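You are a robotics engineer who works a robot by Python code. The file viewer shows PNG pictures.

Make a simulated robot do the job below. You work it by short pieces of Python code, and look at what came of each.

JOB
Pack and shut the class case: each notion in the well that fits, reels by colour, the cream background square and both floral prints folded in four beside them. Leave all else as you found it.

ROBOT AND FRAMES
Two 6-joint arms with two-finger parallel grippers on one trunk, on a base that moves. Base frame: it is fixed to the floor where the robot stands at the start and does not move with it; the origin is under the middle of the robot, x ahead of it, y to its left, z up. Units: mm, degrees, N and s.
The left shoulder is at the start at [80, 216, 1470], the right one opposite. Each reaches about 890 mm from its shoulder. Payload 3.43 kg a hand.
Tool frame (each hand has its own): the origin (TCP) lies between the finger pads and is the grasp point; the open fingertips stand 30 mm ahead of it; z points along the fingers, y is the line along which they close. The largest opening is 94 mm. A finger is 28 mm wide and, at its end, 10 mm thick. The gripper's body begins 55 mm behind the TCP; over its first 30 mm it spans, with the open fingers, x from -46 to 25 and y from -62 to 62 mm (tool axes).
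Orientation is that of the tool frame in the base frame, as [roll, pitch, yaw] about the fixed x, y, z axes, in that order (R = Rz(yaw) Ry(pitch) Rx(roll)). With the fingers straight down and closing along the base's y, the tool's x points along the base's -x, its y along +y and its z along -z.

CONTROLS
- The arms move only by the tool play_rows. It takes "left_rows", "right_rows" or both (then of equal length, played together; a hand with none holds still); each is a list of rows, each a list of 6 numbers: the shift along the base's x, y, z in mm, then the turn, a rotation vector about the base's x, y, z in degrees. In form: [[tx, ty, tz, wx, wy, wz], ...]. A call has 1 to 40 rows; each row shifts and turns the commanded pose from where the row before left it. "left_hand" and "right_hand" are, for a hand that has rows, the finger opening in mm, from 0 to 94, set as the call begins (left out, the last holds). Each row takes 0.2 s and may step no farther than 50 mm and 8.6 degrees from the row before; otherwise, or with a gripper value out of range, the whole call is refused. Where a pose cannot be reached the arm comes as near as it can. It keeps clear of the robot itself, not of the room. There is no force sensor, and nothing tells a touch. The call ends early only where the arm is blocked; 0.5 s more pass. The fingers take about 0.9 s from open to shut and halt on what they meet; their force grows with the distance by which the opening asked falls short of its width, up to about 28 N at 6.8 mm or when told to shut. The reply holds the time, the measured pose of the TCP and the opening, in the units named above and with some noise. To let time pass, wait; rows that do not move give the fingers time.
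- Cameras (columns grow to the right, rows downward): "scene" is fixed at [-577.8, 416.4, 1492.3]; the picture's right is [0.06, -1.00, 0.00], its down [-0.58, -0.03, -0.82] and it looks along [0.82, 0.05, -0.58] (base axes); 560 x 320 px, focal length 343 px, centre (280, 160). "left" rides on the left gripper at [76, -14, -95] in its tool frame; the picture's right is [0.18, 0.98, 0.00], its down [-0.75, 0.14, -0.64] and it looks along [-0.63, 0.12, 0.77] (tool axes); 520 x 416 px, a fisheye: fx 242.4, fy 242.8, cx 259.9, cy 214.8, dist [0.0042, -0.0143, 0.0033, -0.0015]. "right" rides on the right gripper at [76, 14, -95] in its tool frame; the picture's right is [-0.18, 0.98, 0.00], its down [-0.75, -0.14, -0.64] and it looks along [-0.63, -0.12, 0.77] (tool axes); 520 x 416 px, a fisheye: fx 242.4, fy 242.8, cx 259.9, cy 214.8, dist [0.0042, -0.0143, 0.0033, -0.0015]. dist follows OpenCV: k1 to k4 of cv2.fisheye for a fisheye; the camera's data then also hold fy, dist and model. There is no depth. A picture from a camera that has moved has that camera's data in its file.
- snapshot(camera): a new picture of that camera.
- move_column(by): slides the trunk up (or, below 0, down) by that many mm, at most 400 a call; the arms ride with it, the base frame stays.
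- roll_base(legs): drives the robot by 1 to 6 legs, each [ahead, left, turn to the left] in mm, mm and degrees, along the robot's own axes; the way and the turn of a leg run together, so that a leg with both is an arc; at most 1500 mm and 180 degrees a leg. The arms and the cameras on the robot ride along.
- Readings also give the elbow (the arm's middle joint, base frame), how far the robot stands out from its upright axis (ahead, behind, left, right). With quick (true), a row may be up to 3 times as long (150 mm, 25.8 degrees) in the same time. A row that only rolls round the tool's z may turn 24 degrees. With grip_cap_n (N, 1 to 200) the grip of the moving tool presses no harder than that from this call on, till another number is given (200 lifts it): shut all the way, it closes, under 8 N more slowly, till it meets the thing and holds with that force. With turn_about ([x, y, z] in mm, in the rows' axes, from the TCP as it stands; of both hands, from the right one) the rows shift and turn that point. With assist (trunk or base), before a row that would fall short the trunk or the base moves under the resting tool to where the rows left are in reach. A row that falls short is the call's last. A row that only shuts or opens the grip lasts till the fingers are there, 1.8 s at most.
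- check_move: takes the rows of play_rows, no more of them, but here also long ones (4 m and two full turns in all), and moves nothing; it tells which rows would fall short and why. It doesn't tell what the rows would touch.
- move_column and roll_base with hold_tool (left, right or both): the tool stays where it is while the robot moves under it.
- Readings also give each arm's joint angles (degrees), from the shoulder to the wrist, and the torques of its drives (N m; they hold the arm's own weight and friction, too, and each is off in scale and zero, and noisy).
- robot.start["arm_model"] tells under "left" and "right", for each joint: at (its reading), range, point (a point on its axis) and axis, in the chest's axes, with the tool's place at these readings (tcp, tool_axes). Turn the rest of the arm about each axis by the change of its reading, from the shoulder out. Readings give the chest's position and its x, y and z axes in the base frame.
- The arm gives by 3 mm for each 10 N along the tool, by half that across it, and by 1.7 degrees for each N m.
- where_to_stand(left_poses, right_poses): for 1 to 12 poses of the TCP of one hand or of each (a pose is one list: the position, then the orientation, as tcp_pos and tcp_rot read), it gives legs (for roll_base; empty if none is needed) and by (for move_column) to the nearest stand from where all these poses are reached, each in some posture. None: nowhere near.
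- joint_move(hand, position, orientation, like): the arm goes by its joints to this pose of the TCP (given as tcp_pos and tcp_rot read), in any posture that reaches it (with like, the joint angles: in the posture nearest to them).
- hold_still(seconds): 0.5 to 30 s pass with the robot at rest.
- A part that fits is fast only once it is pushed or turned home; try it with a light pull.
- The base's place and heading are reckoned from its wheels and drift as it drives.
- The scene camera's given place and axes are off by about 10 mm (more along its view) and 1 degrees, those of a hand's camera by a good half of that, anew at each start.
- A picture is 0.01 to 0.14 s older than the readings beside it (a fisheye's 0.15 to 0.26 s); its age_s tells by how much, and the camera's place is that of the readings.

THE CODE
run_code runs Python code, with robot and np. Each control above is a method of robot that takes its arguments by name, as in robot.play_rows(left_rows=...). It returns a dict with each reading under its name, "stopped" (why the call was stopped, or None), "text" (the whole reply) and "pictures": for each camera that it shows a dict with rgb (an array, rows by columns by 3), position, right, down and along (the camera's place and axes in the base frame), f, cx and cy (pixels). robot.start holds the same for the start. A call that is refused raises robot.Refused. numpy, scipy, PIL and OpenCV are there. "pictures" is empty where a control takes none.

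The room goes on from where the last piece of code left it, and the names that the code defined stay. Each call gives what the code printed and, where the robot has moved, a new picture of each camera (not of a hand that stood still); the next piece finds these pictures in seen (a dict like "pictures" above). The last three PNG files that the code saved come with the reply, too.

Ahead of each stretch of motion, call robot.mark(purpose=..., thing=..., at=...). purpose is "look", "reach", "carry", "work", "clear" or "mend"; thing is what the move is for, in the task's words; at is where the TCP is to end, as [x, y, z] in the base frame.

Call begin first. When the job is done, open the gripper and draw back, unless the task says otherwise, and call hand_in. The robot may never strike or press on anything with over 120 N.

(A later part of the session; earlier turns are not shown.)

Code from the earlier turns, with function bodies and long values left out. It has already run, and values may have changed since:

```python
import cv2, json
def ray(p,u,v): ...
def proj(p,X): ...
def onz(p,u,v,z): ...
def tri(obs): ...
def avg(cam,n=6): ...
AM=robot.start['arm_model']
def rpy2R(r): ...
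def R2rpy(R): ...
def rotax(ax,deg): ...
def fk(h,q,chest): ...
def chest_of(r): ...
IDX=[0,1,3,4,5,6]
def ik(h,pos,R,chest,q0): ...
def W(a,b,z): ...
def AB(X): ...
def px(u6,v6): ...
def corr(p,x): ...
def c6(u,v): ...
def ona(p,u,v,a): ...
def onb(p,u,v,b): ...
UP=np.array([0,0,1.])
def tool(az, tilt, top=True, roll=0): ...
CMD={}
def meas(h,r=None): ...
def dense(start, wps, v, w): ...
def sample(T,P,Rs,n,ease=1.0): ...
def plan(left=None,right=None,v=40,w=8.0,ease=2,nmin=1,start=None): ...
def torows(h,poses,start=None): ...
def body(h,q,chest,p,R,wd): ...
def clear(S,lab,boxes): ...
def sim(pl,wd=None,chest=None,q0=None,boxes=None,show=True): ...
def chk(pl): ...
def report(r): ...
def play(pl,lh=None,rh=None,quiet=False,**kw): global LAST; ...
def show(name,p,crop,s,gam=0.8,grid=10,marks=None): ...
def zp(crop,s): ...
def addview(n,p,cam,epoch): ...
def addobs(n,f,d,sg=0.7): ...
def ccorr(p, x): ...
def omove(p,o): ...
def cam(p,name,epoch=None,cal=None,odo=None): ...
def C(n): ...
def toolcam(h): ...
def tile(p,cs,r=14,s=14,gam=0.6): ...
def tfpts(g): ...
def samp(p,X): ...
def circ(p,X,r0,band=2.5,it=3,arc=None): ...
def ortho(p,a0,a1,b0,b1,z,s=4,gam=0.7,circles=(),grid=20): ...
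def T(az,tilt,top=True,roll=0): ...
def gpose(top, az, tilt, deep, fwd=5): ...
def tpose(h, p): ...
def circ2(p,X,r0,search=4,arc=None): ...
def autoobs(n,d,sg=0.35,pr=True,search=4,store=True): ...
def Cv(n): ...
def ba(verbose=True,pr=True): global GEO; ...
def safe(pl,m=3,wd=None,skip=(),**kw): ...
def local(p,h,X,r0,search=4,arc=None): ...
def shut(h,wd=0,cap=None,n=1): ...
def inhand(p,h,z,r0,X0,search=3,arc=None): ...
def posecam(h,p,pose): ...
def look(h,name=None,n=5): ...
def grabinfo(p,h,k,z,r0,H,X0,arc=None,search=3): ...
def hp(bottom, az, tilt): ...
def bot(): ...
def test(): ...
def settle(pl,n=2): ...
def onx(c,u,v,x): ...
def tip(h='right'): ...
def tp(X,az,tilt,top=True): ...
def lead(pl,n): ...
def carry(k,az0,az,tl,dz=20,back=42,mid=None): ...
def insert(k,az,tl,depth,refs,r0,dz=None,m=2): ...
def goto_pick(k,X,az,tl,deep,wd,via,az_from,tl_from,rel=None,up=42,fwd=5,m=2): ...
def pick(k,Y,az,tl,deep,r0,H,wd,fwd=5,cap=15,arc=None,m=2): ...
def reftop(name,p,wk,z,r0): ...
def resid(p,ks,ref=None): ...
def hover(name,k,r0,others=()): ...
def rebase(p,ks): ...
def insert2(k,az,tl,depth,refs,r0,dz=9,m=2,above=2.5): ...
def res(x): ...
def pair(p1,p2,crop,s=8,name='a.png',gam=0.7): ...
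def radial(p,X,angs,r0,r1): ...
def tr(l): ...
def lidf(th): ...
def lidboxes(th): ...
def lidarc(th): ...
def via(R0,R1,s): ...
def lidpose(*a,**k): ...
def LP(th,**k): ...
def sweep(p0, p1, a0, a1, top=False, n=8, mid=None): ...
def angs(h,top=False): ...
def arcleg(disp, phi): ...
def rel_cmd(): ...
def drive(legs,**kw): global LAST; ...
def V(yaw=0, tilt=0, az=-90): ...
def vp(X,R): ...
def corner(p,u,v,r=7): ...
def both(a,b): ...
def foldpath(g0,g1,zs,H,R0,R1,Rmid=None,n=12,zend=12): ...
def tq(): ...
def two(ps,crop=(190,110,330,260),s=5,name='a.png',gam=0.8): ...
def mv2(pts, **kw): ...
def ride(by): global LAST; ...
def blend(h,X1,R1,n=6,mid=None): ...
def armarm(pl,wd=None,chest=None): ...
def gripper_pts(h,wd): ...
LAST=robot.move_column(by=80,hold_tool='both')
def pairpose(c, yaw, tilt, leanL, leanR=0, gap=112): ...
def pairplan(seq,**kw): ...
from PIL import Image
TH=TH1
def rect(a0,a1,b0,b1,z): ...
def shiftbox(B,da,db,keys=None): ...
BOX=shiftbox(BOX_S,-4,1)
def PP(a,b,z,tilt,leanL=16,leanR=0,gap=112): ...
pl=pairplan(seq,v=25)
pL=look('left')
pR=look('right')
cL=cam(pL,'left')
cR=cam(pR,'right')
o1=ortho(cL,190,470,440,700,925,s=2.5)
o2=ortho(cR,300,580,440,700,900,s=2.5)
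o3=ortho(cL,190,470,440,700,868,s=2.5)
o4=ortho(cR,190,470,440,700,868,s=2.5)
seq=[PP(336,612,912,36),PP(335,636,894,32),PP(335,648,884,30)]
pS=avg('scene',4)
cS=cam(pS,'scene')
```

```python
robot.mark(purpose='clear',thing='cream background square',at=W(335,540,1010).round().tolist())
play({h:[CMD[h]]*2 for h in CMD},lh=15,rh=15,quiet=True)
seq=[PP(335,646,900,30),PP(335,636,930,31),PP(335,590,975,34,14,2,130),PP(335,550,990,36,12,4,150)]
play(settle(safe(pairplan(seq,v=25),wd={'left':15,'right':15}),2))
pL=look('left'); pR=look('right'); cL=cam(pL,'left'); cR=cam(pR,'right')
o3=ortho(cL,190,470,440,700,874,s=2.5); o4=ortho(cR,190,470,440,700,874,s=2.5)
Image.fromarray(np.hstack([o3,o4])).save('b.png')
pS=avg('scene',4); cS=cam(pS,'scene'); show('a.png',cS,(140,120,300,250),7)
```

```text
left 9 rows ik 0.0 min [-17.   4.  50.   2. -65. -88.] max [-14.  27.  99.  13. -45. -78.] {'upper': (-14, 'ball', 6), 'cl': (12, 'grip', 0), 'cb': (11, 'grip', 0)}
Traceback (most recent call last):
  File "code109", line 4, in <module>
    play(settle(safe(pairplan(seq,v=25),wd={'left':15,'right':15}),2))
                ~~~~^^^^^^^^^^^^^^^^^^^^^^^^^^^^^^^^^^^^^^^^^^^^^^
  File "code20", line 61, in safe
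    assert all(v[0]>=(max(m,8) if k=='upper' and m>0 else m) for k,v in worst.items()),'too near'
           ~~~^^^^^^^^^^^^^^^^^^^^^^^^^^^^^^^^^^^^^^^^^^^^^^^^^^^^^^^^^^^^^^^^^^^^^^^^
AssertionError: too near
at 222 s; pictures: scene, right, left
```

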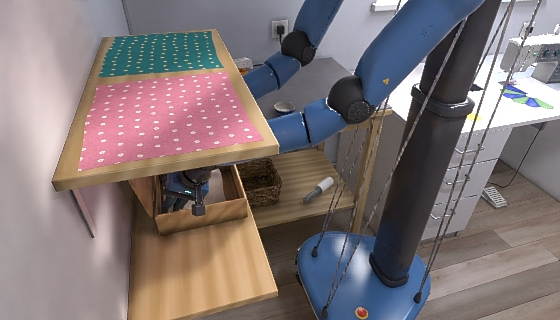

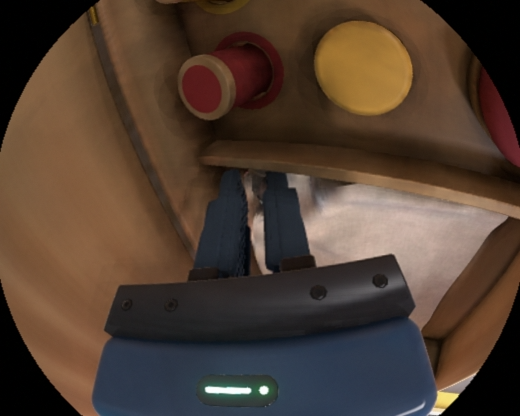

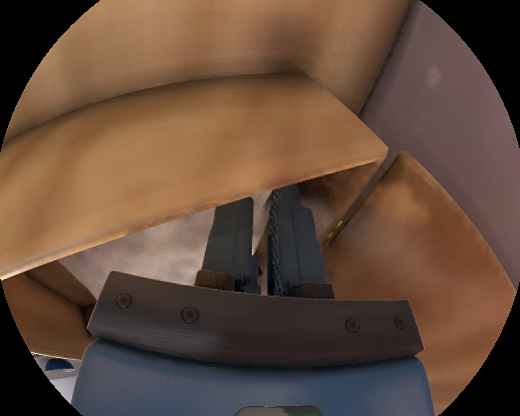

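```python
seq=[PP(335,647,900,30),PP(335,640,922,35),PP(335,590,950,41,15,1,120),PP(335,535,985,42,13,3,140)]
play(settle(safe(pairplan(seq,v=25),wd={'left':15,'right':15}),2))
pL=look('left'); pR=look('right'); cL=cam(pL,'left'); cR=cam(pR,'right')
o3=ortho(cL,190,470,440,700,874,s=2.5); o4=ortho(cR,190,470,440,700,874,s=2.5)
Image.fromarray(np.hstack([o3,o4])).save('b.png')
pS=avg('scene',4); cS=cam(pS,'scene'); show('a.png',cS,(140,120,300,250),7)
```

```text
left 9 rows ik 0.0 min [-19.  -1.  50.   1. -56. -88.] max [-14.  27. 101.  13. -45. -77.] {'cl': (12, 'grip', 0), 'cb': (11, 'grip', 0)}
right 9 rows ik 0.0 min [-19.  -2.  52. -15. -59. -69.] max [-16.  26. 102. -11. -50. -66.] {'cb': (13, 'grip', 0), 'div': (10, 'grip', 0)}
left ab [ 260.   515.2 1007.3] err [ 1.8 -0.2 -2. ] 0.3 deg w 15.0 q [-18.8  -1.2 100.6   1.2 -55.7 -77.3]
right ab [ 407.6  515.  1004.5] err [ 1.1  0.1 -2.8] 0.2 deg w 15.0 q [-19.3  -2.5 102.  -12.3 -58.8 -68.5]
t 224.2 stopped None chest z 1504.5
 cam-tool err [ 1.72 -1.16 -0.22] [ 0.03 -0.39 -0.12]
 cam-tool err [ 1.73 -1.17 -3.51] [ 0.19  0.03 -0.  ]
at 224 s; pictures: scene, right, left, b.png, a.png
```

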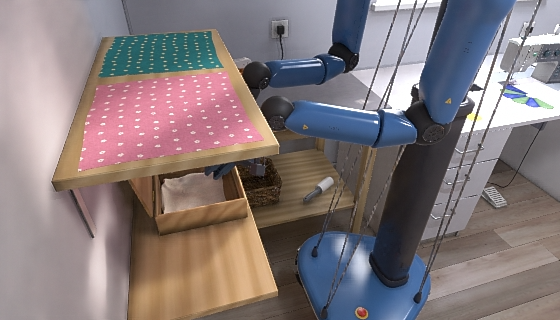

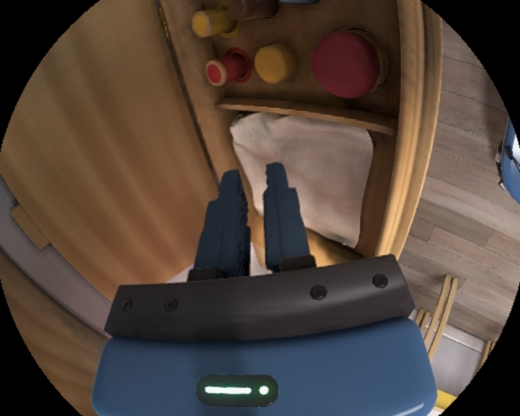

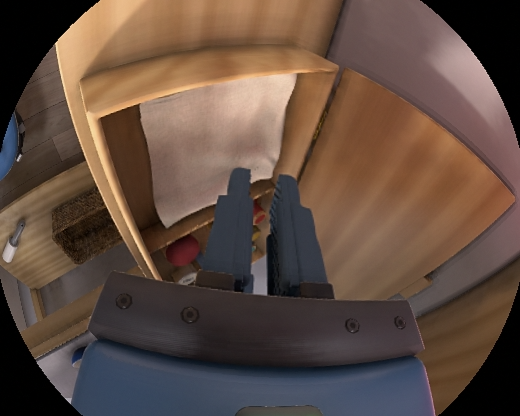

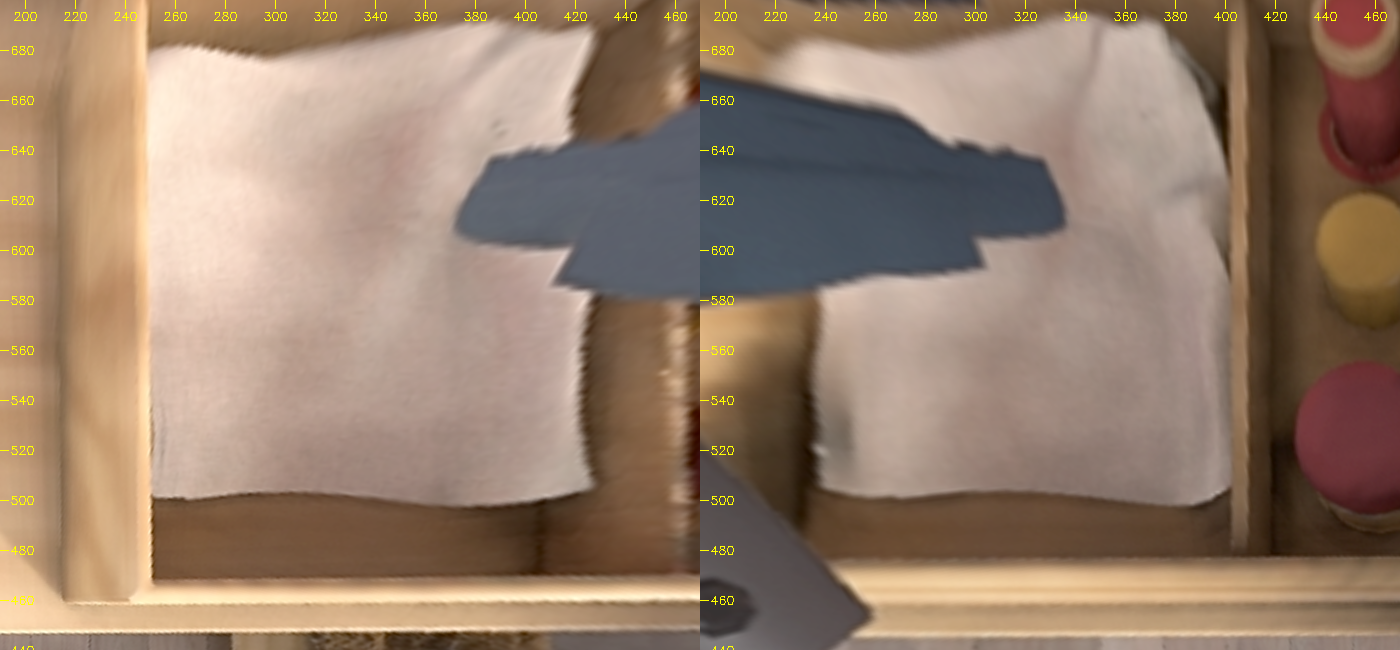

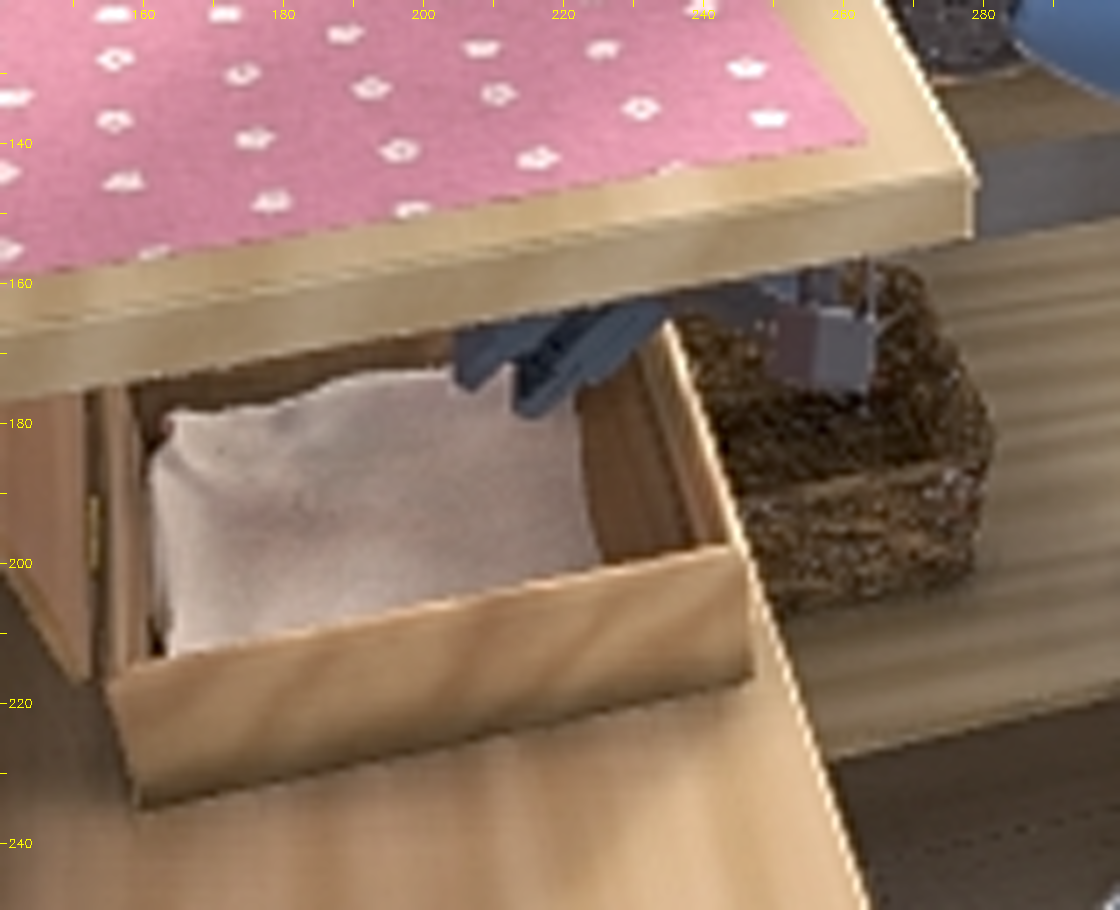

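```python
pS=avg('scene',10); cS=cam(pS,'scene'); print(AB(cS['position']))
o=ortho(cS,-30,670,410,770,1222,s=2.4,gam=1.0)
Image.fromarray(o).save('a.png')
for h in CMD:
    print(h,AM[h]['range']); 
q=np.array(LAST['left_joint angles']); p,R,J=fk('left',q,chest_of(LAST)); print([AB(j) for j in J], AB(p))
print(np.linalg.norm(J[3]-J[1]),np.linalg.norm(J[5]-J[3]),np.linalg.norm(p-J[5]))
```

```text
[-399.4  575.1 1502.3]
left [[-107.0, 107.0], [-66.0, 124.0], [0.0, 0.0], [2.0, 147.0], [-164.0, 164.0], [-115.0, 115.0], [-172.0, 172.0]]
right [[-107.0, 107.0], [-66.0, 124.0], [0.0, 0.0], [2.0, 147.0], [-164.0, 164.0], [-115.0, 115.0], [-172.0, 172.0]]
[array([ 104.2,   50.7, 1606.6]), array([ 104.2,   50.7, 1504.7]), array([ 103.5,   48.5, 1396. ]), array([ 113.3,   78.6, 1141.6]), array([ 146.1,  179.8, 1121.6]), array([ 211.7,  382.5, 1156.9]), array([ 227.8,  428. , 1106.2])] [ 258.8  516.1 1008.7]
364.29025295539844 319.809744070485 205.00490288383162
at 224 s; pictures: a.png
```

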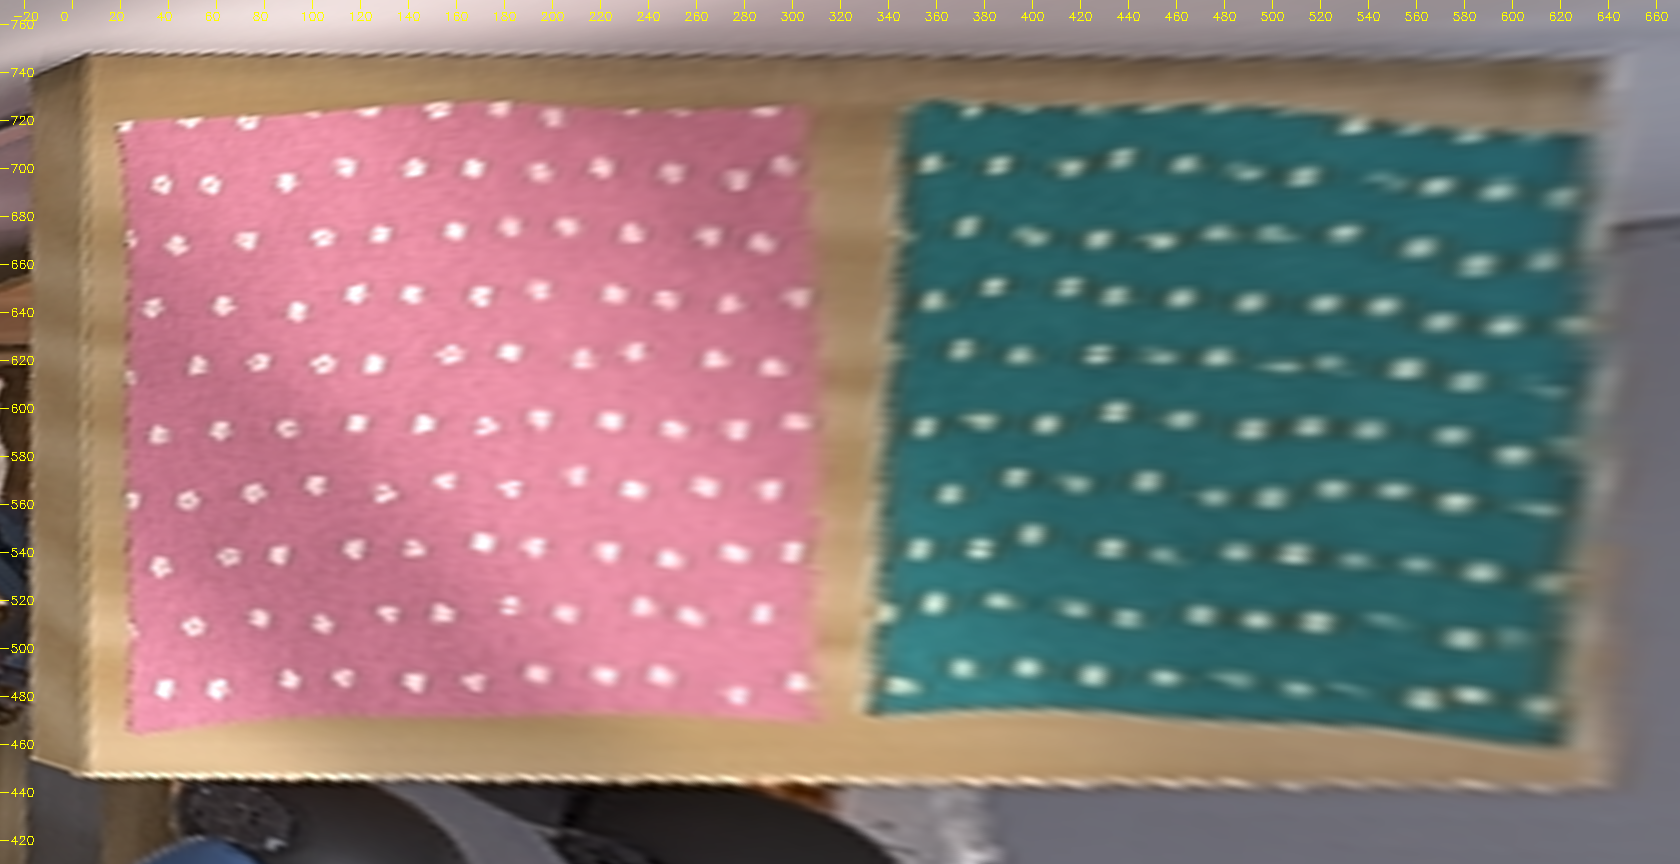

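```python
def chest_at(a,b,z=1505,hd=90):
    return W(a,b,z), rotax(UP,TH+hd)
def qseed(h,top):
    return [np.array([0,40,0,60,0,-90,s],float) for s in (-160,-90,-20,20,90,160)]
def solve(h,P,ch):
    best=None
    for q0 in qseed(h,True):
        q,e=ik(h,P[0],P[1],ch,q0)
        if best is None or e<best[1]-0.05: best=(q,e)
        if e<0.05: break
    return best
BOX['upper']=((0,640),(444,746),(1202,1222))
def evalp(PL,PR,ch,wd=40,skip=(),pr=True):
    B={};out={}
    for h,P in (('left',PL),('right',PR)):
        q,e=solve(h,P,ch); S,lab=body(h,q,ch,P[0],P[1],wd); B[h]=S
        keep=np.array([not(l=='grip' and np.linalg.norm(s[:3]-(P[0]+30*P[1][:,2]))<60) for s,l in zip(S,lab)])
        c=clear(S[keep],[l for l,k in zip(lab,keep) if k],{k:BOX[k] for k in ('upper','wall')}); out[h]=(q[IDX].round().astype(int).tolist(),round(e,1),c)
    A,Bb=B['left'],B['right']; m=(np.linalg.norm(A[:,None,:3]-Bb[None,:,:3],axis=2)-A[:,None,3]-Bb[None,:,3]).min()
    if pr: print('  L',out['left'],'\n  R',out['right'],' armarm %.0f'%m)
    return out,m
for bb in (-100,-125):
  ch=chest_at(322,bb)
  for azf,lf,azn,ln,tf,tn in [(-20,35,20,40,True,True),(-20,35,20,40,True,False),(-25,35,25,35,True,True),(-30,35,30,35,True,True),(-15,35,30,40,True,True)]:
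    print('base',bb,azf,lf,azn,ln,tf,tn)
    evalp(tp(W(165,710,1229),azf,lf,tf),tp(W(165,484,1229),azn,ln,tn),ch)
```

```text
base -100 -20 35 20 40 True True
  L ([-1, 51, 67, 11, -84, 163], 0.0, {'upper': (40, 'grip'), 'wall': (18, 'grip')}) 
  R ([-42, 33, 100, -14, -95, -164], 0.0, {'upper': (37, 'grip'), 'wall': (256, 'grip')})  armarm -21
base -100 -20 35 20 40 True False
  L ([-1, 51, 67, 11, -84, 163], 0.0, {'upper': (40, 'grip'), 'wall': (18, 'grip')}) 
  R ([-42, 33, 100, -14, -95, 16], 0.0, {'upper': (37, 'grip'), 'wall': (262, 'grip')})  armarm -25
base -100 -25 35 25 35 True True
  L ([0, 52, 65, 14, -85, 158], 0.0, {'upper': (40, 'grip'), 'wall': (16, 'grip')}) 
  R ([-40, 35, 98, -8, -99, -169], 0.0, {'upper': (40, 'grip'), 'wall': (242, 'grip')})  armarm -13
base -100 -30 35 30 35 True True
  L ([1, 53, 63, 17, -85, 152], 0.0, {'upper': (40, 'grip'), 'wall': (15, 'grip')}) 
  R ([-39, 35, 99, -5, -99, -172], 9.4, {'upper': (40, 'grip'), 'wall': (241, 'grip')})  armarm -0
base -100 -15 35 30 40 True True
  L ([-2, 51, 68, 7, -84, 169], 0.0, {'upper': (40, 'grip'), 'wall': (19, 'grip')}) 
  R ([-39, 32, 102, -6, -94, -172], 8.6, {'upper': (37, 'grip'), 'wall': (253, 'grip')})  armarm -19
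base -125 -20 35 20 40 True True
  L ([-1, 56, 57, 11, -79, 162], 0.0, {'upper': (40, 'grip'), 'wall': (18, 'grip')}) 
  R ([-40, 35, 96, -12, -92, -165], 0.0, {'upper': (37, 'grip'), 'wall': (256, 'grip')})  armarm -16
base -125 -20 35 20 40 True False
  L ([-1, 56, 57, 11, -79, 162], 0.0, {'upper': (40, 'grip'), 'wall': (18, 'grip')}) 
  R ([-40, 35, 96, -12, -92, 15], 0.0, {'upper': (37, 'grip'), 'wall': (262, 'grip')})  armarm -23
base -125 -25 35 25 35 True True
  L ([0, 57, 55, 14, -79, 157], 0.0, {'upper': (40, 'grip'), 'wall': (16, 'grip')}) 
  R ([-38, 38, 93, -7, -97, -170], 0.0, {'upper': (40, 'grip'), 'wall': (242, 'grip')})  armarm -8
base -125 -30 35 30 35 True True
  L ([1, 58, 52, 17, -80, 151], 0.0, {'upper': (40, 'grip'), 'wall': (15, 'grip')}) 
  R ([-37, 38, 93, -5, -96, -172], 14.5, {'upper': (40, 'grip'), 'wall': (241, 'grip')})  armarm 5
base -125 -15 35 30 40 True True
  L ([-2, 55, 58, 7, -79, 168], 0.0, {'upper': (40, 'grip'), 'wall': (19, 'grip')}) 
  R ([-38, 34, 97, -6, -91, -172], 13.7, {'upper': (37, 'grip'), 'wall': (253, 'grip')})  armarm -14
at 224 s; pictures: none, as the robot has not moved
```

```python
for bb in (-85,):
  ch=chest_at(322,bb)
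  for azf,lf,azn,ln,tf,tn in [(15,45,-15,40,False,False),(20,40,-20,35,False,False),(10,45,-10,40,False,False),(20,40,-10,35,True,False)]:
    print('base',bb,azf,lf,azn,ln,tf,tn)
    for a,z in ((165,1229),(150,1375),(310,1240)):
        evalp(tp(W(a,484,z),azn,ln,tn),tp(W(a,710,z),azf,lf,tf),ch,wd=40 if z<1235 else 2)
print('fold 2')
for bb in (-85,-100,-115):
  ch=chest_at(322,bb)
  for ll,lr in ((15,15),(30,0),(0,30)):
    print(bb,ll,lr); P=pairpose(W(243,596,1226),90,0,ll,lr,119); evalp(P['left'],P['right'],ch)
```

```text
base -85 15 45 -15 40 False False
  L ([-3, 16, 130, 8, -106, -7], 0.0, {'upper': (37, 'grip'), 'wall': (267, 'grip')}) 
  R ([-31, 59, 46, -13, -62, 17], 0.0, {'upper': (22, 'grip'), 'wall': (49, 'grip')})  armarm 24
  L ([0, 31, 132, 12, -115, -5], 57.3, {'upper': (137, 'fore'), 'wall': (267, 'grip')}) 
  R ([-32, 71, 47, -12, -75, 15], 0.0, {'upper': (168, 'grip'), 'wall': (49, 'grip')})  armarm 15
  L ([-26, 22, 123, -7, -105, 6], 0.0, {'upper': (53, 'grip'), 'wall': (267, 'grip')}) 
  R ([-18, 47, 72, -3, -74, 3], 0.0, {'upper': (33, 'grip'), 'wall': (49, 'grip')})  armarm -6
base -85 20 40 -20 35 False False
  L ([-2, 20, 127, 11, -113, -11], 0.0, {'upper': (40, 'grip'), 'wall': (254, 'grip')}) 
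  R ([-29, 63, 40, -7, -64, 10], 0.0, {'upper': (35, 'grip'), 'wall': (36, 'grip')})  armarm 40
  L ([1, 32, 128, 16, -115, -8], 76.8, {'upper': (129, 'fore'), 'wall': (254, 'grip')}) 
  R ([-30, 76, 39, -7, -75, 10], 0.0, {'upper': (181, 'grip'), 'wall': (36, 'grip')})  armarm 32
  L ([-23, 25, 121, -2, -111, 2], 0.0, {'upper': (57, 'grip'), 'wall': (254, 'grip')}) 
  R ([-17, 50, 68, 2, -78, -3], 0.0, {'upper': (46, 'grip'), 'wall': (36, 'grip')})  armarm 6
base -85 10 45 -10 40 False False
  L ([-5, 16, 130, 3, -106, -3], 0.0, {'upper': (37, 'grip'), 'wall': (271, 'grip')}) 
  R ([-32, 60, 43, -17, -62, 24], 0.0, {'upper': (22, 'grip'), 'wall': (53, 'grip')})  armarm 10
  L ([-3, 30, 133, 6, -115, -2], 57.3, {'upper': (138, 'fore'), 'wall': (271, 'grip')}) 
  R ([-33, 73, 44, -17, -74, 21], 0.0, {'upper': (168, 'grip'), 'wall': (53, 'grip')})  armarm 2
  L ([-28, 22, 123, -12, -106, 10], 0.0, {'upper': (53, 'grip'), 'wall': (271, 'grip')}) 
  R ([-20, 47, 72, -7, -74, 9], 0.0, {'upper': (33, 'grip'), 'wall': (53, 'grip')})  armarm -21
base -85 20 40 -10 35 True False
  L ([-6, 19, 128, 3, -112, -3], 0.0, {'upper': (40, 'grip'), 'wall': (263, 'grip')}) 
  R ([-29, 63, 40, -7, -64, -170], 0.0, {'upper': (37, 'grip'), 'wall': (30, 'grip')})  armarm 32
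  L ([-3, 31, 129, 5, -115, -3], 76.4, {'upper': (132, 'fore'), 'wall': (263, 'grip')}) 
  R ([-30, 76, 39, -7, -75, -170], 0.0, {'upper': (188, 'grip'), 'wall': (30, 'grip')})  armarm 25
  L ([-27, 25, 120, -10, -111, 10], 0.0, {'upper': (57, 'grip'), 'wall': (263, 'grip')}) 
  R ([-16, 50, 67, 5, -78, 172], 23.1, {'upper': (53, 'grip'), 'wall': (30, 'grip')})  armarm 12
fold 2
-85 15 15
  L ([-2, 55, 62, 17, -115, -81], 24.3, {'upper': (52, 'grip'), 'wall': (89, 'ball')}) 
  R ([-16, 58, 59, 16, -112, -67], 0.0, {'upper': (49, 'grip'), 'wall': (100, 'grip')})  armarm 74
-85 30 0
  L ([4, 52, 65, 34, -115, -78], 10.3, {'upper': (47, 'grip'), 'wall': (100, 'ball')}) 
  R ([-21, 63, 50, 0, -113, -69], 0.0, {'upper': (54, 'grip'), 'wall': (100, 'grip')})  armarm 76
-85 0 30
  L ([-7, 58, 58, 0, -115, -83], 28.4, {'upper': (54, 'grip'), 'wall': (83, 'ball')}) 
  R ([-11, 53, 64, 31, -108, -67], 0.0, {'upper': (41, 'grip'), 'wall': (100, 'grip')})  armarm 76
-100 15 15
  L ([-2, 57, 60, 17, -115, -81], 11.6, {'upper': (52, 'grip'), 'wall': (97, 'ball')}) 
  R ([-16, 61, 53, 15, -109, -69], 0.0, {'upper': (49, 'grip'), 'wall': (100, 'grip')})  armarm 74
-100 30 0
  L ([4, 55, 62, 33, -115, -79], 0.0, {'upper': (47, 'grip'), 'wall': (101, 'grip')}) 
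  R ([-21, 66, 42, 0, -109, -69], 0.0, {'upper': (54, 'grip'), 'wall': (100, 'grip')})  armarm 76
-100 0 30
  L ([-7, 59, 56, 0, -115, -83], 15.1, {'upper': (54, 'grip'), 'wall': (93, 'ball')}) 
  R ([-11, 56, 58, 31, -105, -69], 0.0, {'upper': (41, 'grip'), 'wall': (100, 'grip')})  armarm 76
-115 15 15
  L ([-1, 59, 57, 17, -115, -81], 0.0, {'upper': (52, 'grip'), 'wall': (101, 'grip')}) 
  R ([-15, 64, 45, 15, -105, -70], 0.0, {'upper': (49, 'grip'), 'wall': (100, 'grip')})  armarm 74
-115 30 0
  L ([4, 58, 56, 33, -112, -81], 0.0, {'upper': (47, 'grip'), 'wall': (101, 'grip')}) 
  R ([-20, 72, 31, 0, -103, -70], 0.0, {'upper': (54, 'grip'), 'wall': (100, 'grip')})  armarm 76
-115 0 30
  L ([-7, 61, 54, 0, -115, -83], 1.6, {'upper': (54, 'grip'), 'wall': (101, 'grip')}) 
  R ([-11, 60, 51, 30, -102, -71], 0.0, {'upper': (41, 'grip'), 'wall': (100, 'grip')})  armarm 76
at 224 s; pictures: none, as the robot has not moved
```

```python
print(LAST['stands out'])
ch=chest_at(324,-130)
print('fold1 pink'); 
for ll,lr in ((0,20),(5,25)):
    P=pairpose(W(165.5,596,1224),90,0,ll,lr,259); evalp(P['left'],P['right'],ch)
for (b,z,t) in ((640,1300,30),(670,1365,42),(560,1280,35),(495,1236,28)):
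    P=pairpose(W(165.5,b,z),90,t,0,20,259); evalp(P['left'],P['right'],ch,wd=2)
print('fold2 pink')
for azf,lf,azn,ln in ((0,22,0,42),(5,25,-5,40),(10,25,-10,35)):
    evalp(tp(W(165,497,1229),azn,ln,False),tp(W(165,597,1227),azf,lf,True),ch)
th=np.radians(np.arange(0,361,10))
show('a.png',cS,(250,60,560,320),4,marks=[np.array([W(324+375*np.cos(t),-130+375*np.sin(t),0) for t in th]),np.array([W(324+300*np.cos(t),-26+300*np.sin(t),120) for t in th])])
```

```text
[578.0, 371.0, 359.0, 314.0]
fold1 pink
  L ([6, 64, 48, 0, -111, -96], 0.0, {'upper': (52, 'grip'), 'wall': (100, 'grip')}) 
  R ([-14, 68, 36, 20, -98, -72], 0.0, {'upper': (44, 'grip'), 'wall': (100, 'grip')})  armarm 199
  L ([8, 64, 46, 5, -111, -96], 0.0, {'upper': (52, 'grip'), 'wall': (100, 'grip')}) 
  R ([-13, 66, 39, 25, -98, -72], 0.0, {'upper': (42, 'grip'), 'wall': (100, 'grip')})  armarm 215
  L ([7, 54, 77, 4, -102, -96], 0.0, {'upper': (114, 'fore'), 'wall': (105, 'grip')}) 
  R ([-16, 57, 69, 12, -92, -76], 0.0, {'upper': (113, 'grip'), 'wall': (99, 'grip')})  armarm 199
  L ([7, 56, 80, 5, -95, -95], 0.0, {'upper': (132, 'fore'), 'wall': (96, 'grip')}) 
  R ([-16, 59, 71, 9, -86, -79], 0.0, {'upper': (138, 'fore'), 'wall': (87, 'grip')})  armarm 199
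  L ([9, 39, 103, 5, -107, -96], 0.0, {'upper': (96, 'grip'), 'wall': (194, 'grip')}) 
  R ([-19, 41, 96, 9, -98, -73], 0.0, {'upper': (89, 'grip'), 'wall': (186, 'grip')})  armarm 199
  L ([9, 31, 112, 5, -115, -96], 0.0, {'upper': (57, 'grip'), 'wall': (247, 'grip')}) 
  R ([-20, 33, 104, 10, -105, -69], 0.0, {'upper': (50, 'grip'), 'wall': (241, 'grip')})  armarm 199
fold2 pink
  L ([-8, 21, 120, -6, -99, 5], 0.0, {'upper': (35, 'grip'), 'wall': (270, 'grip')}) 
  R ([-34, 71, 30, -12, -83, -147], 0.0, {'upper': (46, 'grip'), 'wall': (101, 'grip')})  armarm 8
  L ([-6, 22, 119, -1, -101, 1], 0.0, {'upper': (37, 'grip'), 'wall': (263, 'grip')}) 
  R ([-34, 65, 41, -12, -84, -152], 0.0, {'upper': (45, 'grip'), 'wall': (108, 'grip')})  armarm 10
  L ([-5, 26, 116, 3, -107, -4], 0.0, {'upper': (40, 'grip'), 'wall': (250, 'grip')}) 
  R ([-33, 64, 44, -10, -85, -158], 0.0, {'upper': (45, 'grip'), 'wall': (107, 'grip')})  armarm 10
at 224 s; pictures: a.png
```

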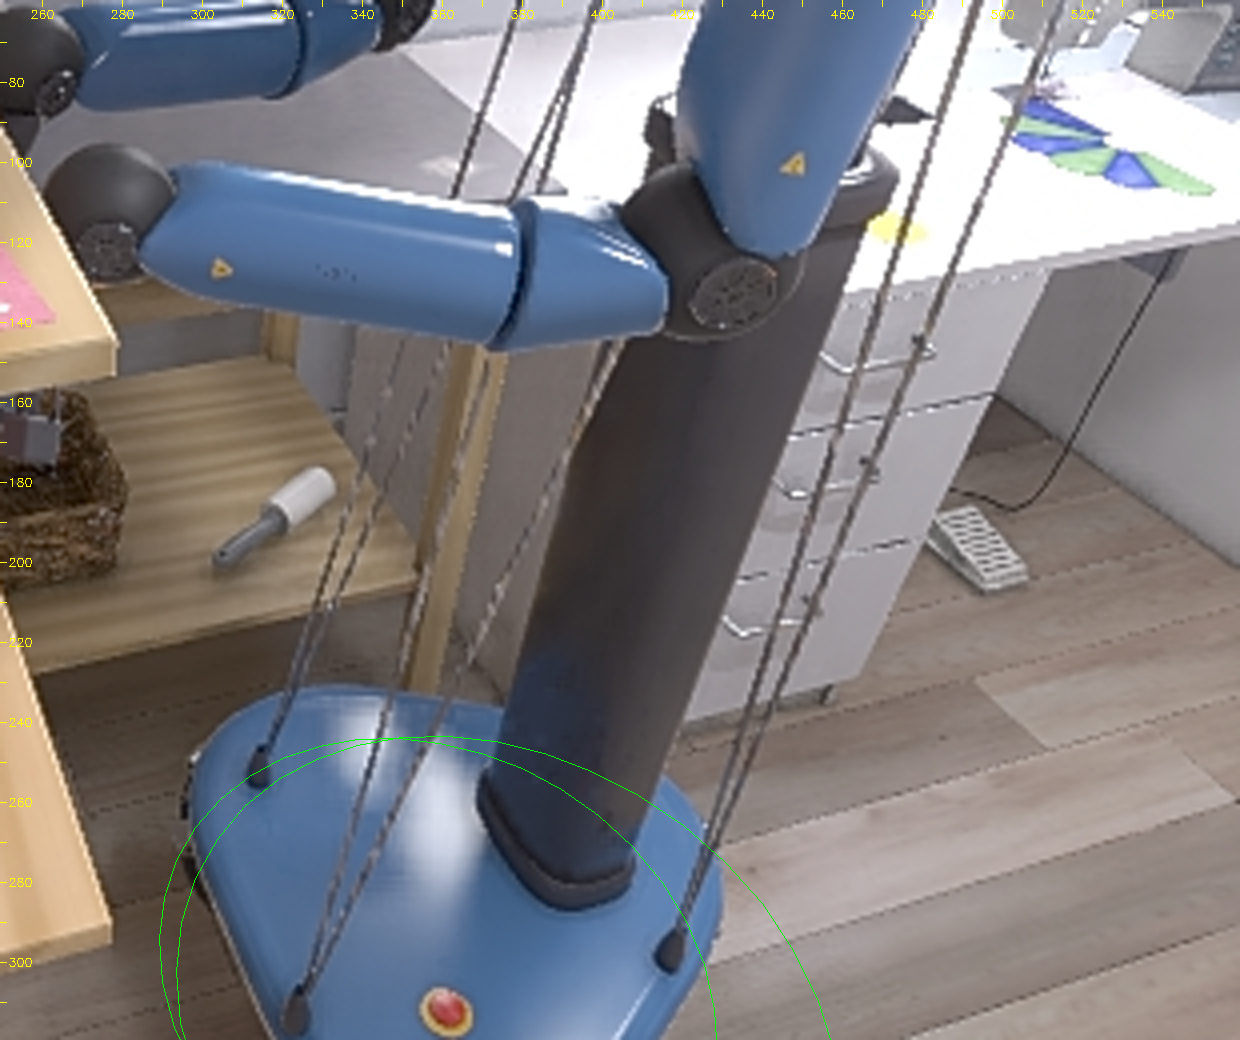

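```python
robot.mark(purpose='reach',thing='pink floral print',at=W(295,596,1255).round().tolist())
drive([[-104,0,0]])
seq=[PP(310,405,1060,45,10,6,160),PP(260,395,1180,52,6,10,190),PP(215,420,1285,56,2,14,225),PP(180,520,1310,36,0,18,250),PP(165.5,590,1280,10,0,20,259),PP(165.5,596,1266,4,0,20,259)]
pl=settle(safe(pairplan(seq,v=45),wd={'left':40,'right':40}),2); sim(pl); chk(pl)
```

```text
base [ 326.6 -130.3    0. ] 91.07237123609299 []
left ab [ 259.5  409.8 1009.2] err [-0.1  1.9 -0.4] 0.2 deg w 15.0 q [-18.8  -1.3 100.6   1.2 -55.7 -77.3]
right ab [ 408.7  407.1 1006.7] err [ 0.8 -0.6 -0.9] 0.2 deg w 15.0 q [-19.3  -2.5 102.  -12.3 -58.8 -68.4]
t 226.0 stopped None chest z 1503.2
left 17 rows ik 12.1 min [ -19.   -6.   53.   -1. -115.  -96.] max [  6.  65. 141.   5. -57. -77.] {}
Traceback (most recent call last):
  File "code115", line 4, in <module>
    pl=settle(safe(pairplan(seq,v=45),wd={'left':40,'right':40}),2); sim(pl); chk(pl)
              ~~~~^^^^^^^^^^^^^^^^^^^^^^^^^^^^^^^^^^^^^^^^^^^^^^
  File "code20", line 60, in safe
    assert emax<1.5,'out of reach'
           ^^^^^^^^
AssertionError: out of reach
at 226 s; pictures: scene, right, left
```

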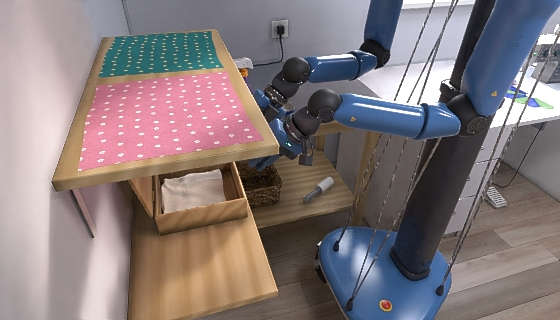

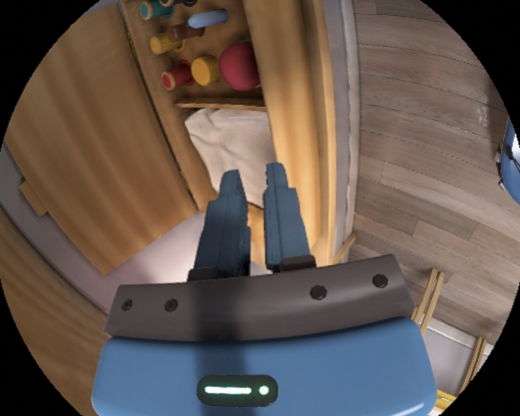

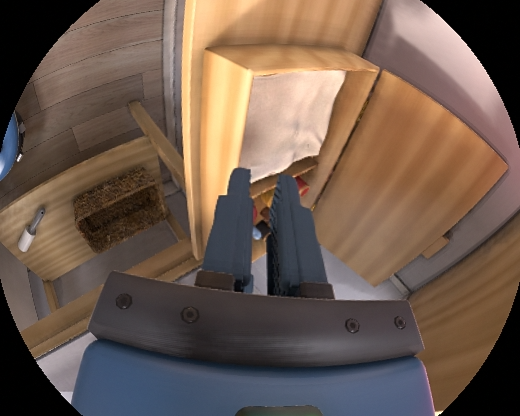

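```python
def qs(pl,ch=None):
    ch=ch or chest_of(LAST)
    for h in pl:
        q=np.array(LAST[h+'_joint angles'],float); o=[]
        for p,R in pl[h]:
            q,e=ik(h,p,R,ch,q); o.append((int(round(q[5])),round(e)) if e>.5 else int(round(q[5])))
        print(h,o)
seq=[PP(305,410,1070,45,10,6,160),PP(255,405,1180,54,6,10,190),PP(215,425,1268,60,2,14,225),PP(180,520,1290,44,0,18,250),PP(166,585,1275,16,0,20,259),PP(165.5,596,1262,6,0,20,259)]
pl=settle(pairplan(seq,v=45),2); qs(pl); sim(pl,wd={'left':40,'right':40}); chk(pl)
```

```text
left [-57, -62, -67, -71, -73, -76, -80, -84, -91, -98, -104, -108, -112, -114, -115, -114, -114, -114, -114]
right [-61, -64, -69, -72, -74, -77, -80, -82, -89, -94, -98, -101, -104, -105, -105, -104, -104, -104, -104]
left 19 rows ikerr 0.0 end [   5.4   62.7   56.6    0.7 -113.6  -96.1] 
   min [ -19.   -5.   57.   -0. -115.  -96.] max [  6.  63. 140.   5. -57. -77.] maxstep 14.0 
   {'upper': (21, 'grip', 5), 'cf': (74, 'grip', 0), 'cl': (79, 'grip', 0)}
right 19 rows ikerr 0.0 end [ -13.6   64.    51.2   18.4 -103.7  -70.3] 
   min [ -28.   -3.   51.  -14. -105.  -75.] max [-14.  64. 133.  18. -61. -69.] maxstep 13.0 
   {'upper': (20, 'grip', 5), 'cf': (74, 'grip', 0)}
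   arm-arm 75
every row is in reach
at 226 s; pictures: scene
```

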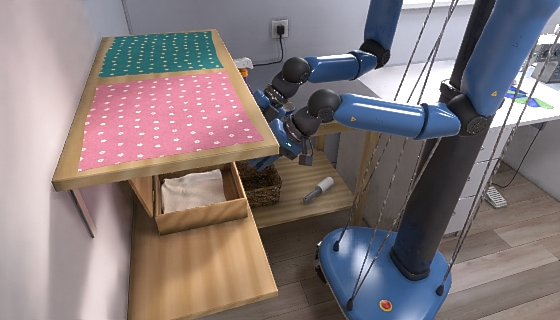

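```python
seq=[PP(305,402,1070,45,10,6,160),PP(255,392,1180,55,6,10,190),PP(215,412,1268,62,2,14,225),PP(180,520,1288,46,0,18,250),PP(166,585,1272,19,0,20,259),PP(165.5,596,1256,7,0,20,259)]
pl=settle(safe(pairplan(seq,v=45),wd={'left':40,'right':40}),2); qs(pl)
play(pl,lh=40,rh=40); tq()
pL=look('left'); pR=look('right'); cL=cam(pL,'left'); cR=cam(pR,'right')
o3=ortho(cL,-20,340,430,760,1222,s=2.3,gam=1); o4=ortho(cR,-20,380,430,760,1222,s=2.3,gam=1)
Image.fromarray(np.hstack([o3,o4])).save('b.png')
```

```text
left 17 rows ik 0.0 min [ -19.   -7.   58.   -1. -113.  -96.] max [  6.  61. 142.   5. -57. -77.] {}
right 17 rows ik 0.0 min [ -29.   -4.   53.  -15. -104.  -75.] max [-14.  63. 135.  18. -61. -69.] {}
left [-57, -62, -67, -70, -73, -75, -78, -82, -89, -96, -101, -106, -110, -112, -113, -113, -113, -113, -113]
right [-61, -64, -69, -72, -74, -76, -78, -81, -87, -92, -95, -99, -102, -103, -104, -104, -103, -103, -103]
left ab [  36.4  594.8 1284.2] err [ 0.4  2.4 -1.6] 0.4 deg w 40.0 q [   5.5   61.1   58.9    1.2 -113.2  -95.8]
right ab [ 306.2  594.2 1281.6] err [ 0.9  1.6 -2.4] 0.2 deg w 40.4 q [ -13.7   61.7   54.6   18.2 -103.5  -70.4]
t 229.9 stopped None chest z 1504.0
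[[1.4, 32.0, 5.8, -0.3, 0.0, 0.2], [-0.4, 21.0, 5.3, 0.1, 0.6, 0.1]]
 cam-tool err [ 0.11  0.53 -1.76] [-0.19 -0.35 -0.04]
 cam-tool err [-0.64  0.94 -2.95] [0.27 0.18 0.08]
at 230 s; pictures: scene, right, left, b.png
```

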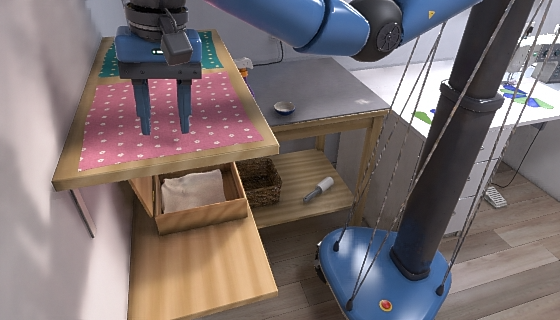

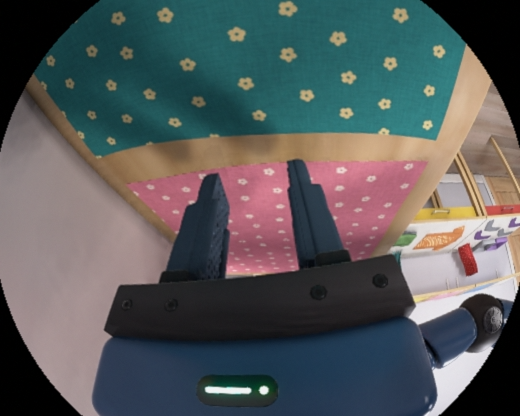

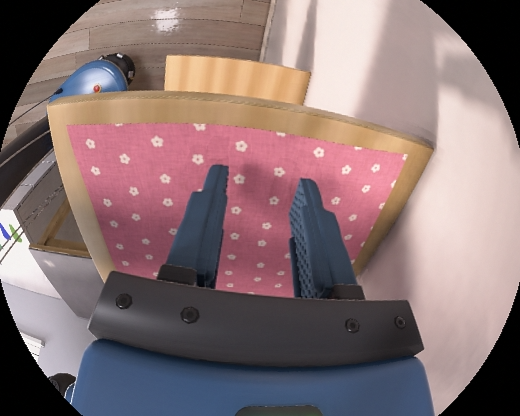

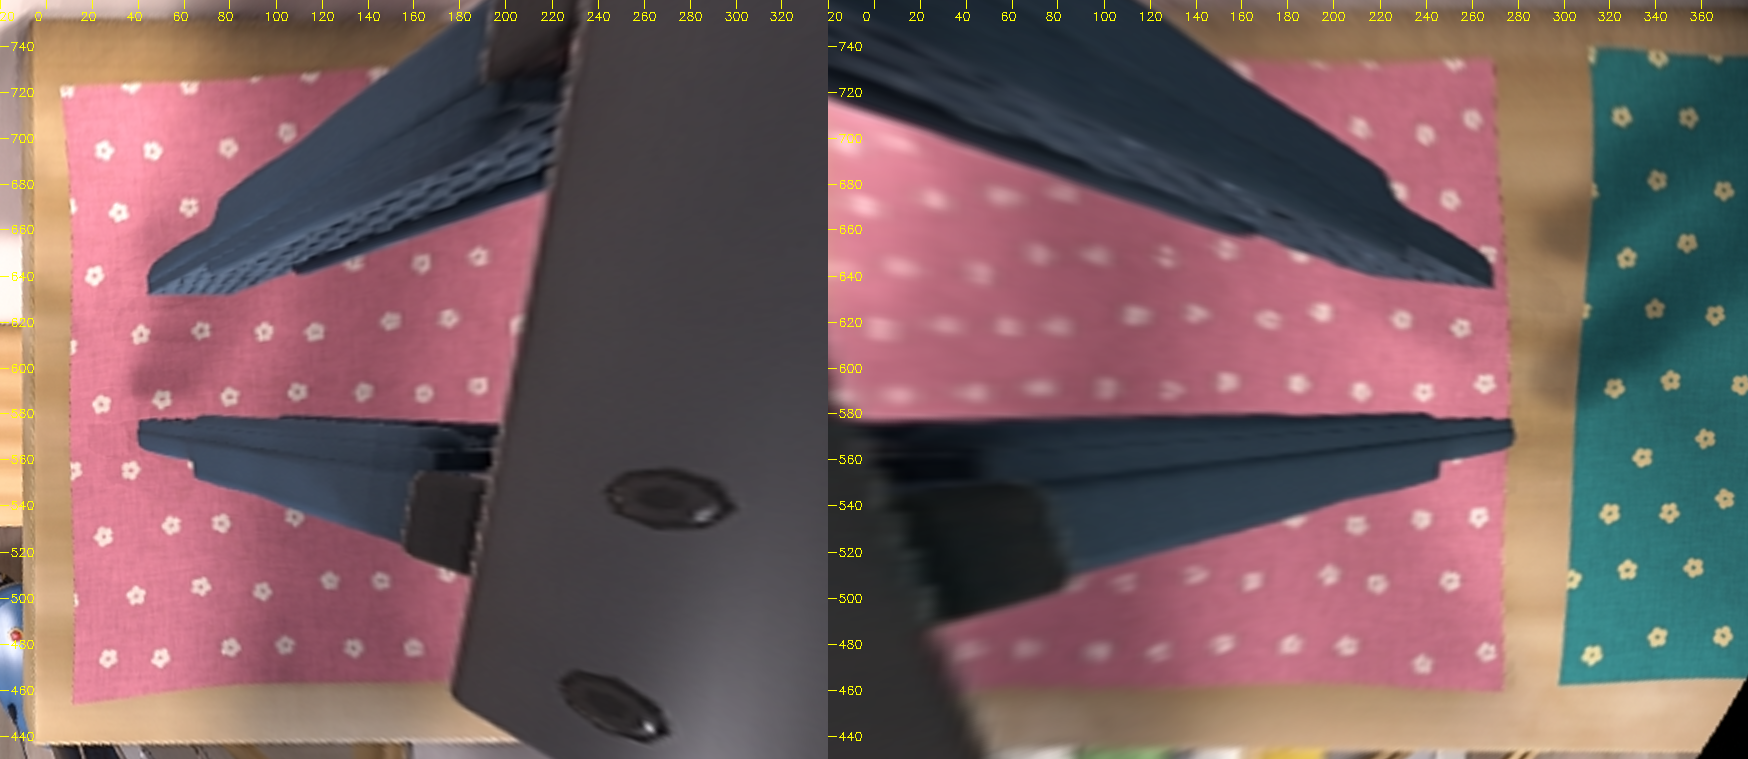

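```python
def flowers(c,a0,a1,b0,b1,z,s=3,mode='pink'):
    o=ortho(c,a0,a1,b0,b1,z,s=s,gam=1,grid=100000).astype(float)
    g=cv2.GaussianBlur(o[...,1] if mode=='pink' else o[...,0],(0,0),2.2*s); bg=cv2.GaussianBlur(o[...,1] if mode=='pink' else o[...,0],(0,0),8*s)
    d=g-bg; mx=cv2.dilate(d,np.ones((10*s+1,10*s+1)))
    yy,xx=np.nonzero((d==mx)&(d>12)); return np.c_[a0+xx/s,b1-yy/s]
def matchz(c1,c2,box,z,mode='pink',tol=6):
    F1=flowers(c1,*box,z,mode=mode); F2=flowers(c2,*box,z,mode=mode); out=[]
    for f in F1:
        if not len(F2): break
        d=np.linalg.norm(F2-f,axis=1); j=d.argmin()
        if d[j]<tol:
            u1=np.ravel(proj(c1,W(*f,z))); u2=np.ravel(proj(c2,W(*F2[j],z))); X,r=tri([(c1,*u1),(c2,*u2)]); out.append(np.r_[AB(X),r[0]])
    return np.array(out)
print(AB(cL['position']),AB(cR['position']))
print(matchz(cL,cR,(30,190,470,640),1231))
o3=ortho(cL,-20,340,430,760,1231,s=2.3,gam=1); o4=ortho(cR,-20,380,430,760,1231,s=2.3,gam=1)
Image.fromarray(np.hstack([o3,o4])).save('b.png')
```

```text
[ -42.5  567.7 1372.7] [ 414.   568.9 1344.7]
[[ 150.3  639.6 1231.7    0. ]
 [ 161.6  619.1 1231.5    0.6]
 [ 137.8  618.1 1231.5    0.9]
 [ 190.2  616.5 1231.     0.8]
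 [  60.9  614.2 1231.3    0.6]
 [  86.3  613.4 1231.6    0.6]
 [ 106.6  613.4 1231.6    0.6]
 [ 174.   591.4 1231.5    0.5]
 [  99.4  588.9 1231.7    0.6]
 [ 126.2  588.7 1231.8    0.5]
 [ 151.2  588.1 1231.4    0.5]
 [  72.1  586.6 1231.3    0.3]
 [  44.1  585.2 1232.1    0.6]
 [  30.   580.2 1231.     0.2]
 [ 160.3  513.8 1231.2    0.6]
 [ 112.9  511.  1231.3    0.4]
 [ 133.2  512.  1231.8    0.3]
 [  94.   485.6 1232.     0.1]
 [  71.6  484.9 1232.3    0.1]
 [ 122.7  484.2 1231.6    0.1]
 [ 146.7  484.4 1231.8    0.1]]
at 230 s; pictures: b.png
```

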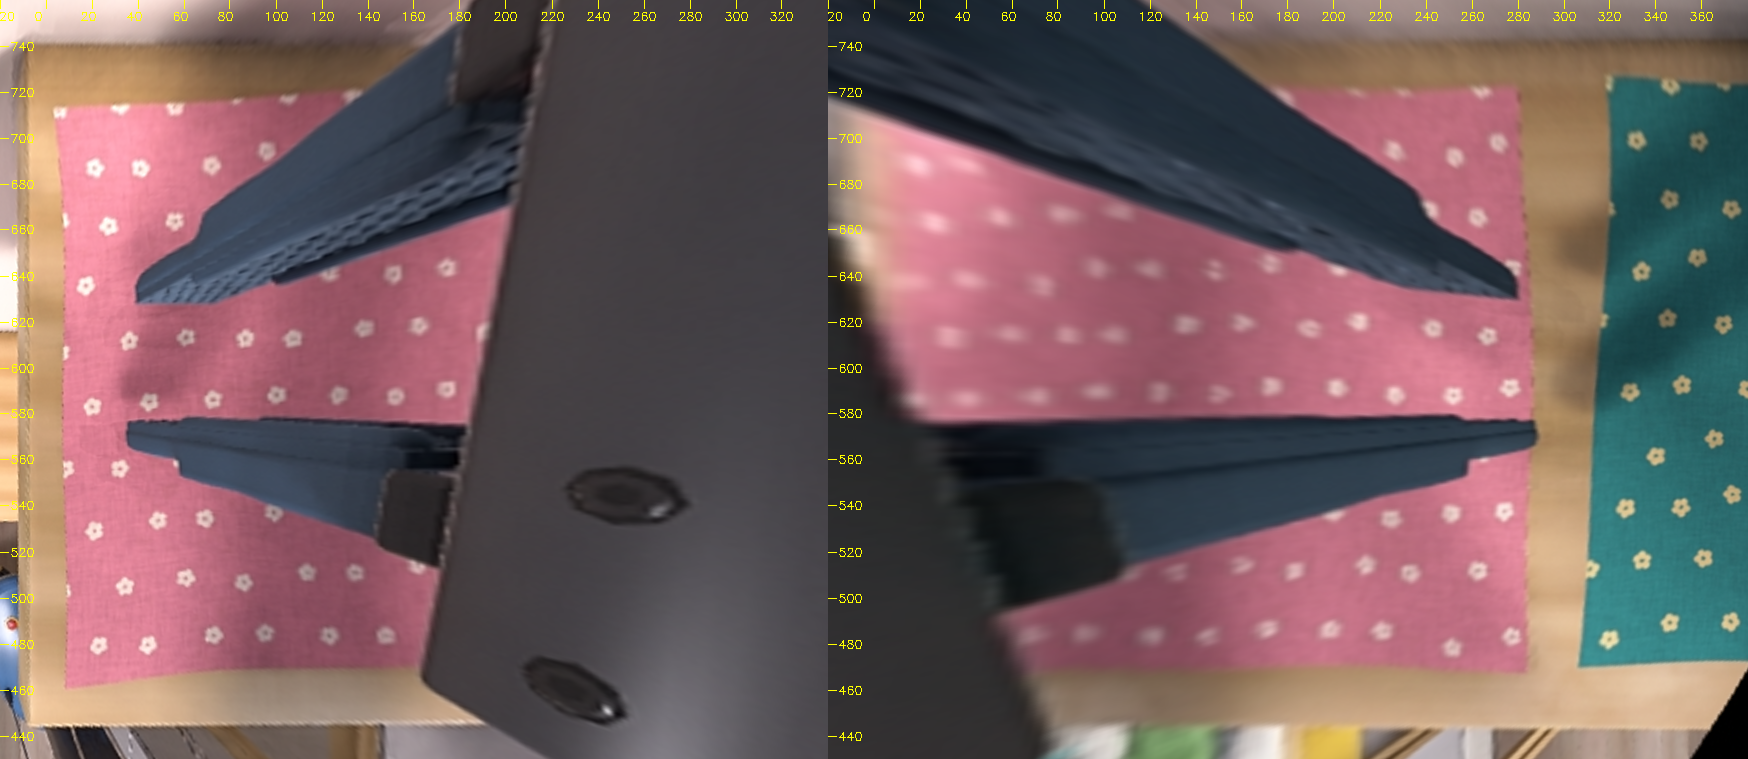

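```python
ZS=1231.5
BOX['upper']=((-10,630),(445,744),(1202,ZS-0.7))
def side(h,a,b,z,tilt,lean,yaw=90):
    f=W(np.cos(np.radians(yaw)),np.sin(np.radians(yaw)),0); l=np.cross(UP,f); Q=rotax(l,-tilt); o=l*(1 if h=='left' else -1); t=np.radians(lean)
    z_=-UP*np.cos(t)-o*np.sin(t); x=o*np.cos(t)-UP*np.sin(t); return vp(W(a,b,z),Q@np.column_stack([x,np.cross(z_,x),z_]))
zr=13.4*np.sin(np.radians(20))
pl=plan(left=[side('left',24,589,ZS+10,1.5,0),side('left',23,589,ZS+4,0,0),(*side('left',23,589,ZS-2,0,0),4)],
        right=[side('right',270,595,ZS+zr+10,1.5,20),side('right',268,595,ZS+zr+4,0,20),(*side('right',268,595,ZS+zr-2,0,20),4)],v=12)
play(settle(safe(pl,m=-4),1)); tq()
```

```text
left 7 rows ik 0.0 min [   6.   61.   49.    0. -114.  -97.] max [   6.   64.   60.    1. -113.  -96.] {'upper': (-1, 'grip', 5)}
right 7 rows ik 0.0 min [ -15.   62.   35.   18. -104.  -70.] max [-14.  70.  54.  19. -98. -69.] {'upper': (-1, 'grip', 6)}
left ab [  23.2  591.5 1261. ] err [0.2 2.5 1.5] 0.2 deg w 40.0 q [   6.4   64.6   47.     0.2 -111.7  -97.2]
right ab [ 279.1  597.1 1264. ] err [0.8 2.1 1.7] 0.3 deg w 39.8 q [-15.4  70.5  32.9  19.3 -97.  -70.3]
t 231.5 stopped None chest z 1504.2
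[[1.1, 29.2, 3.8, -0.3, -0.3, 0.1], [-0.3, 18.1, 3.1, -0.0, -0.1, 0.0]]
at 232 s; pictures: scene, right, left
```

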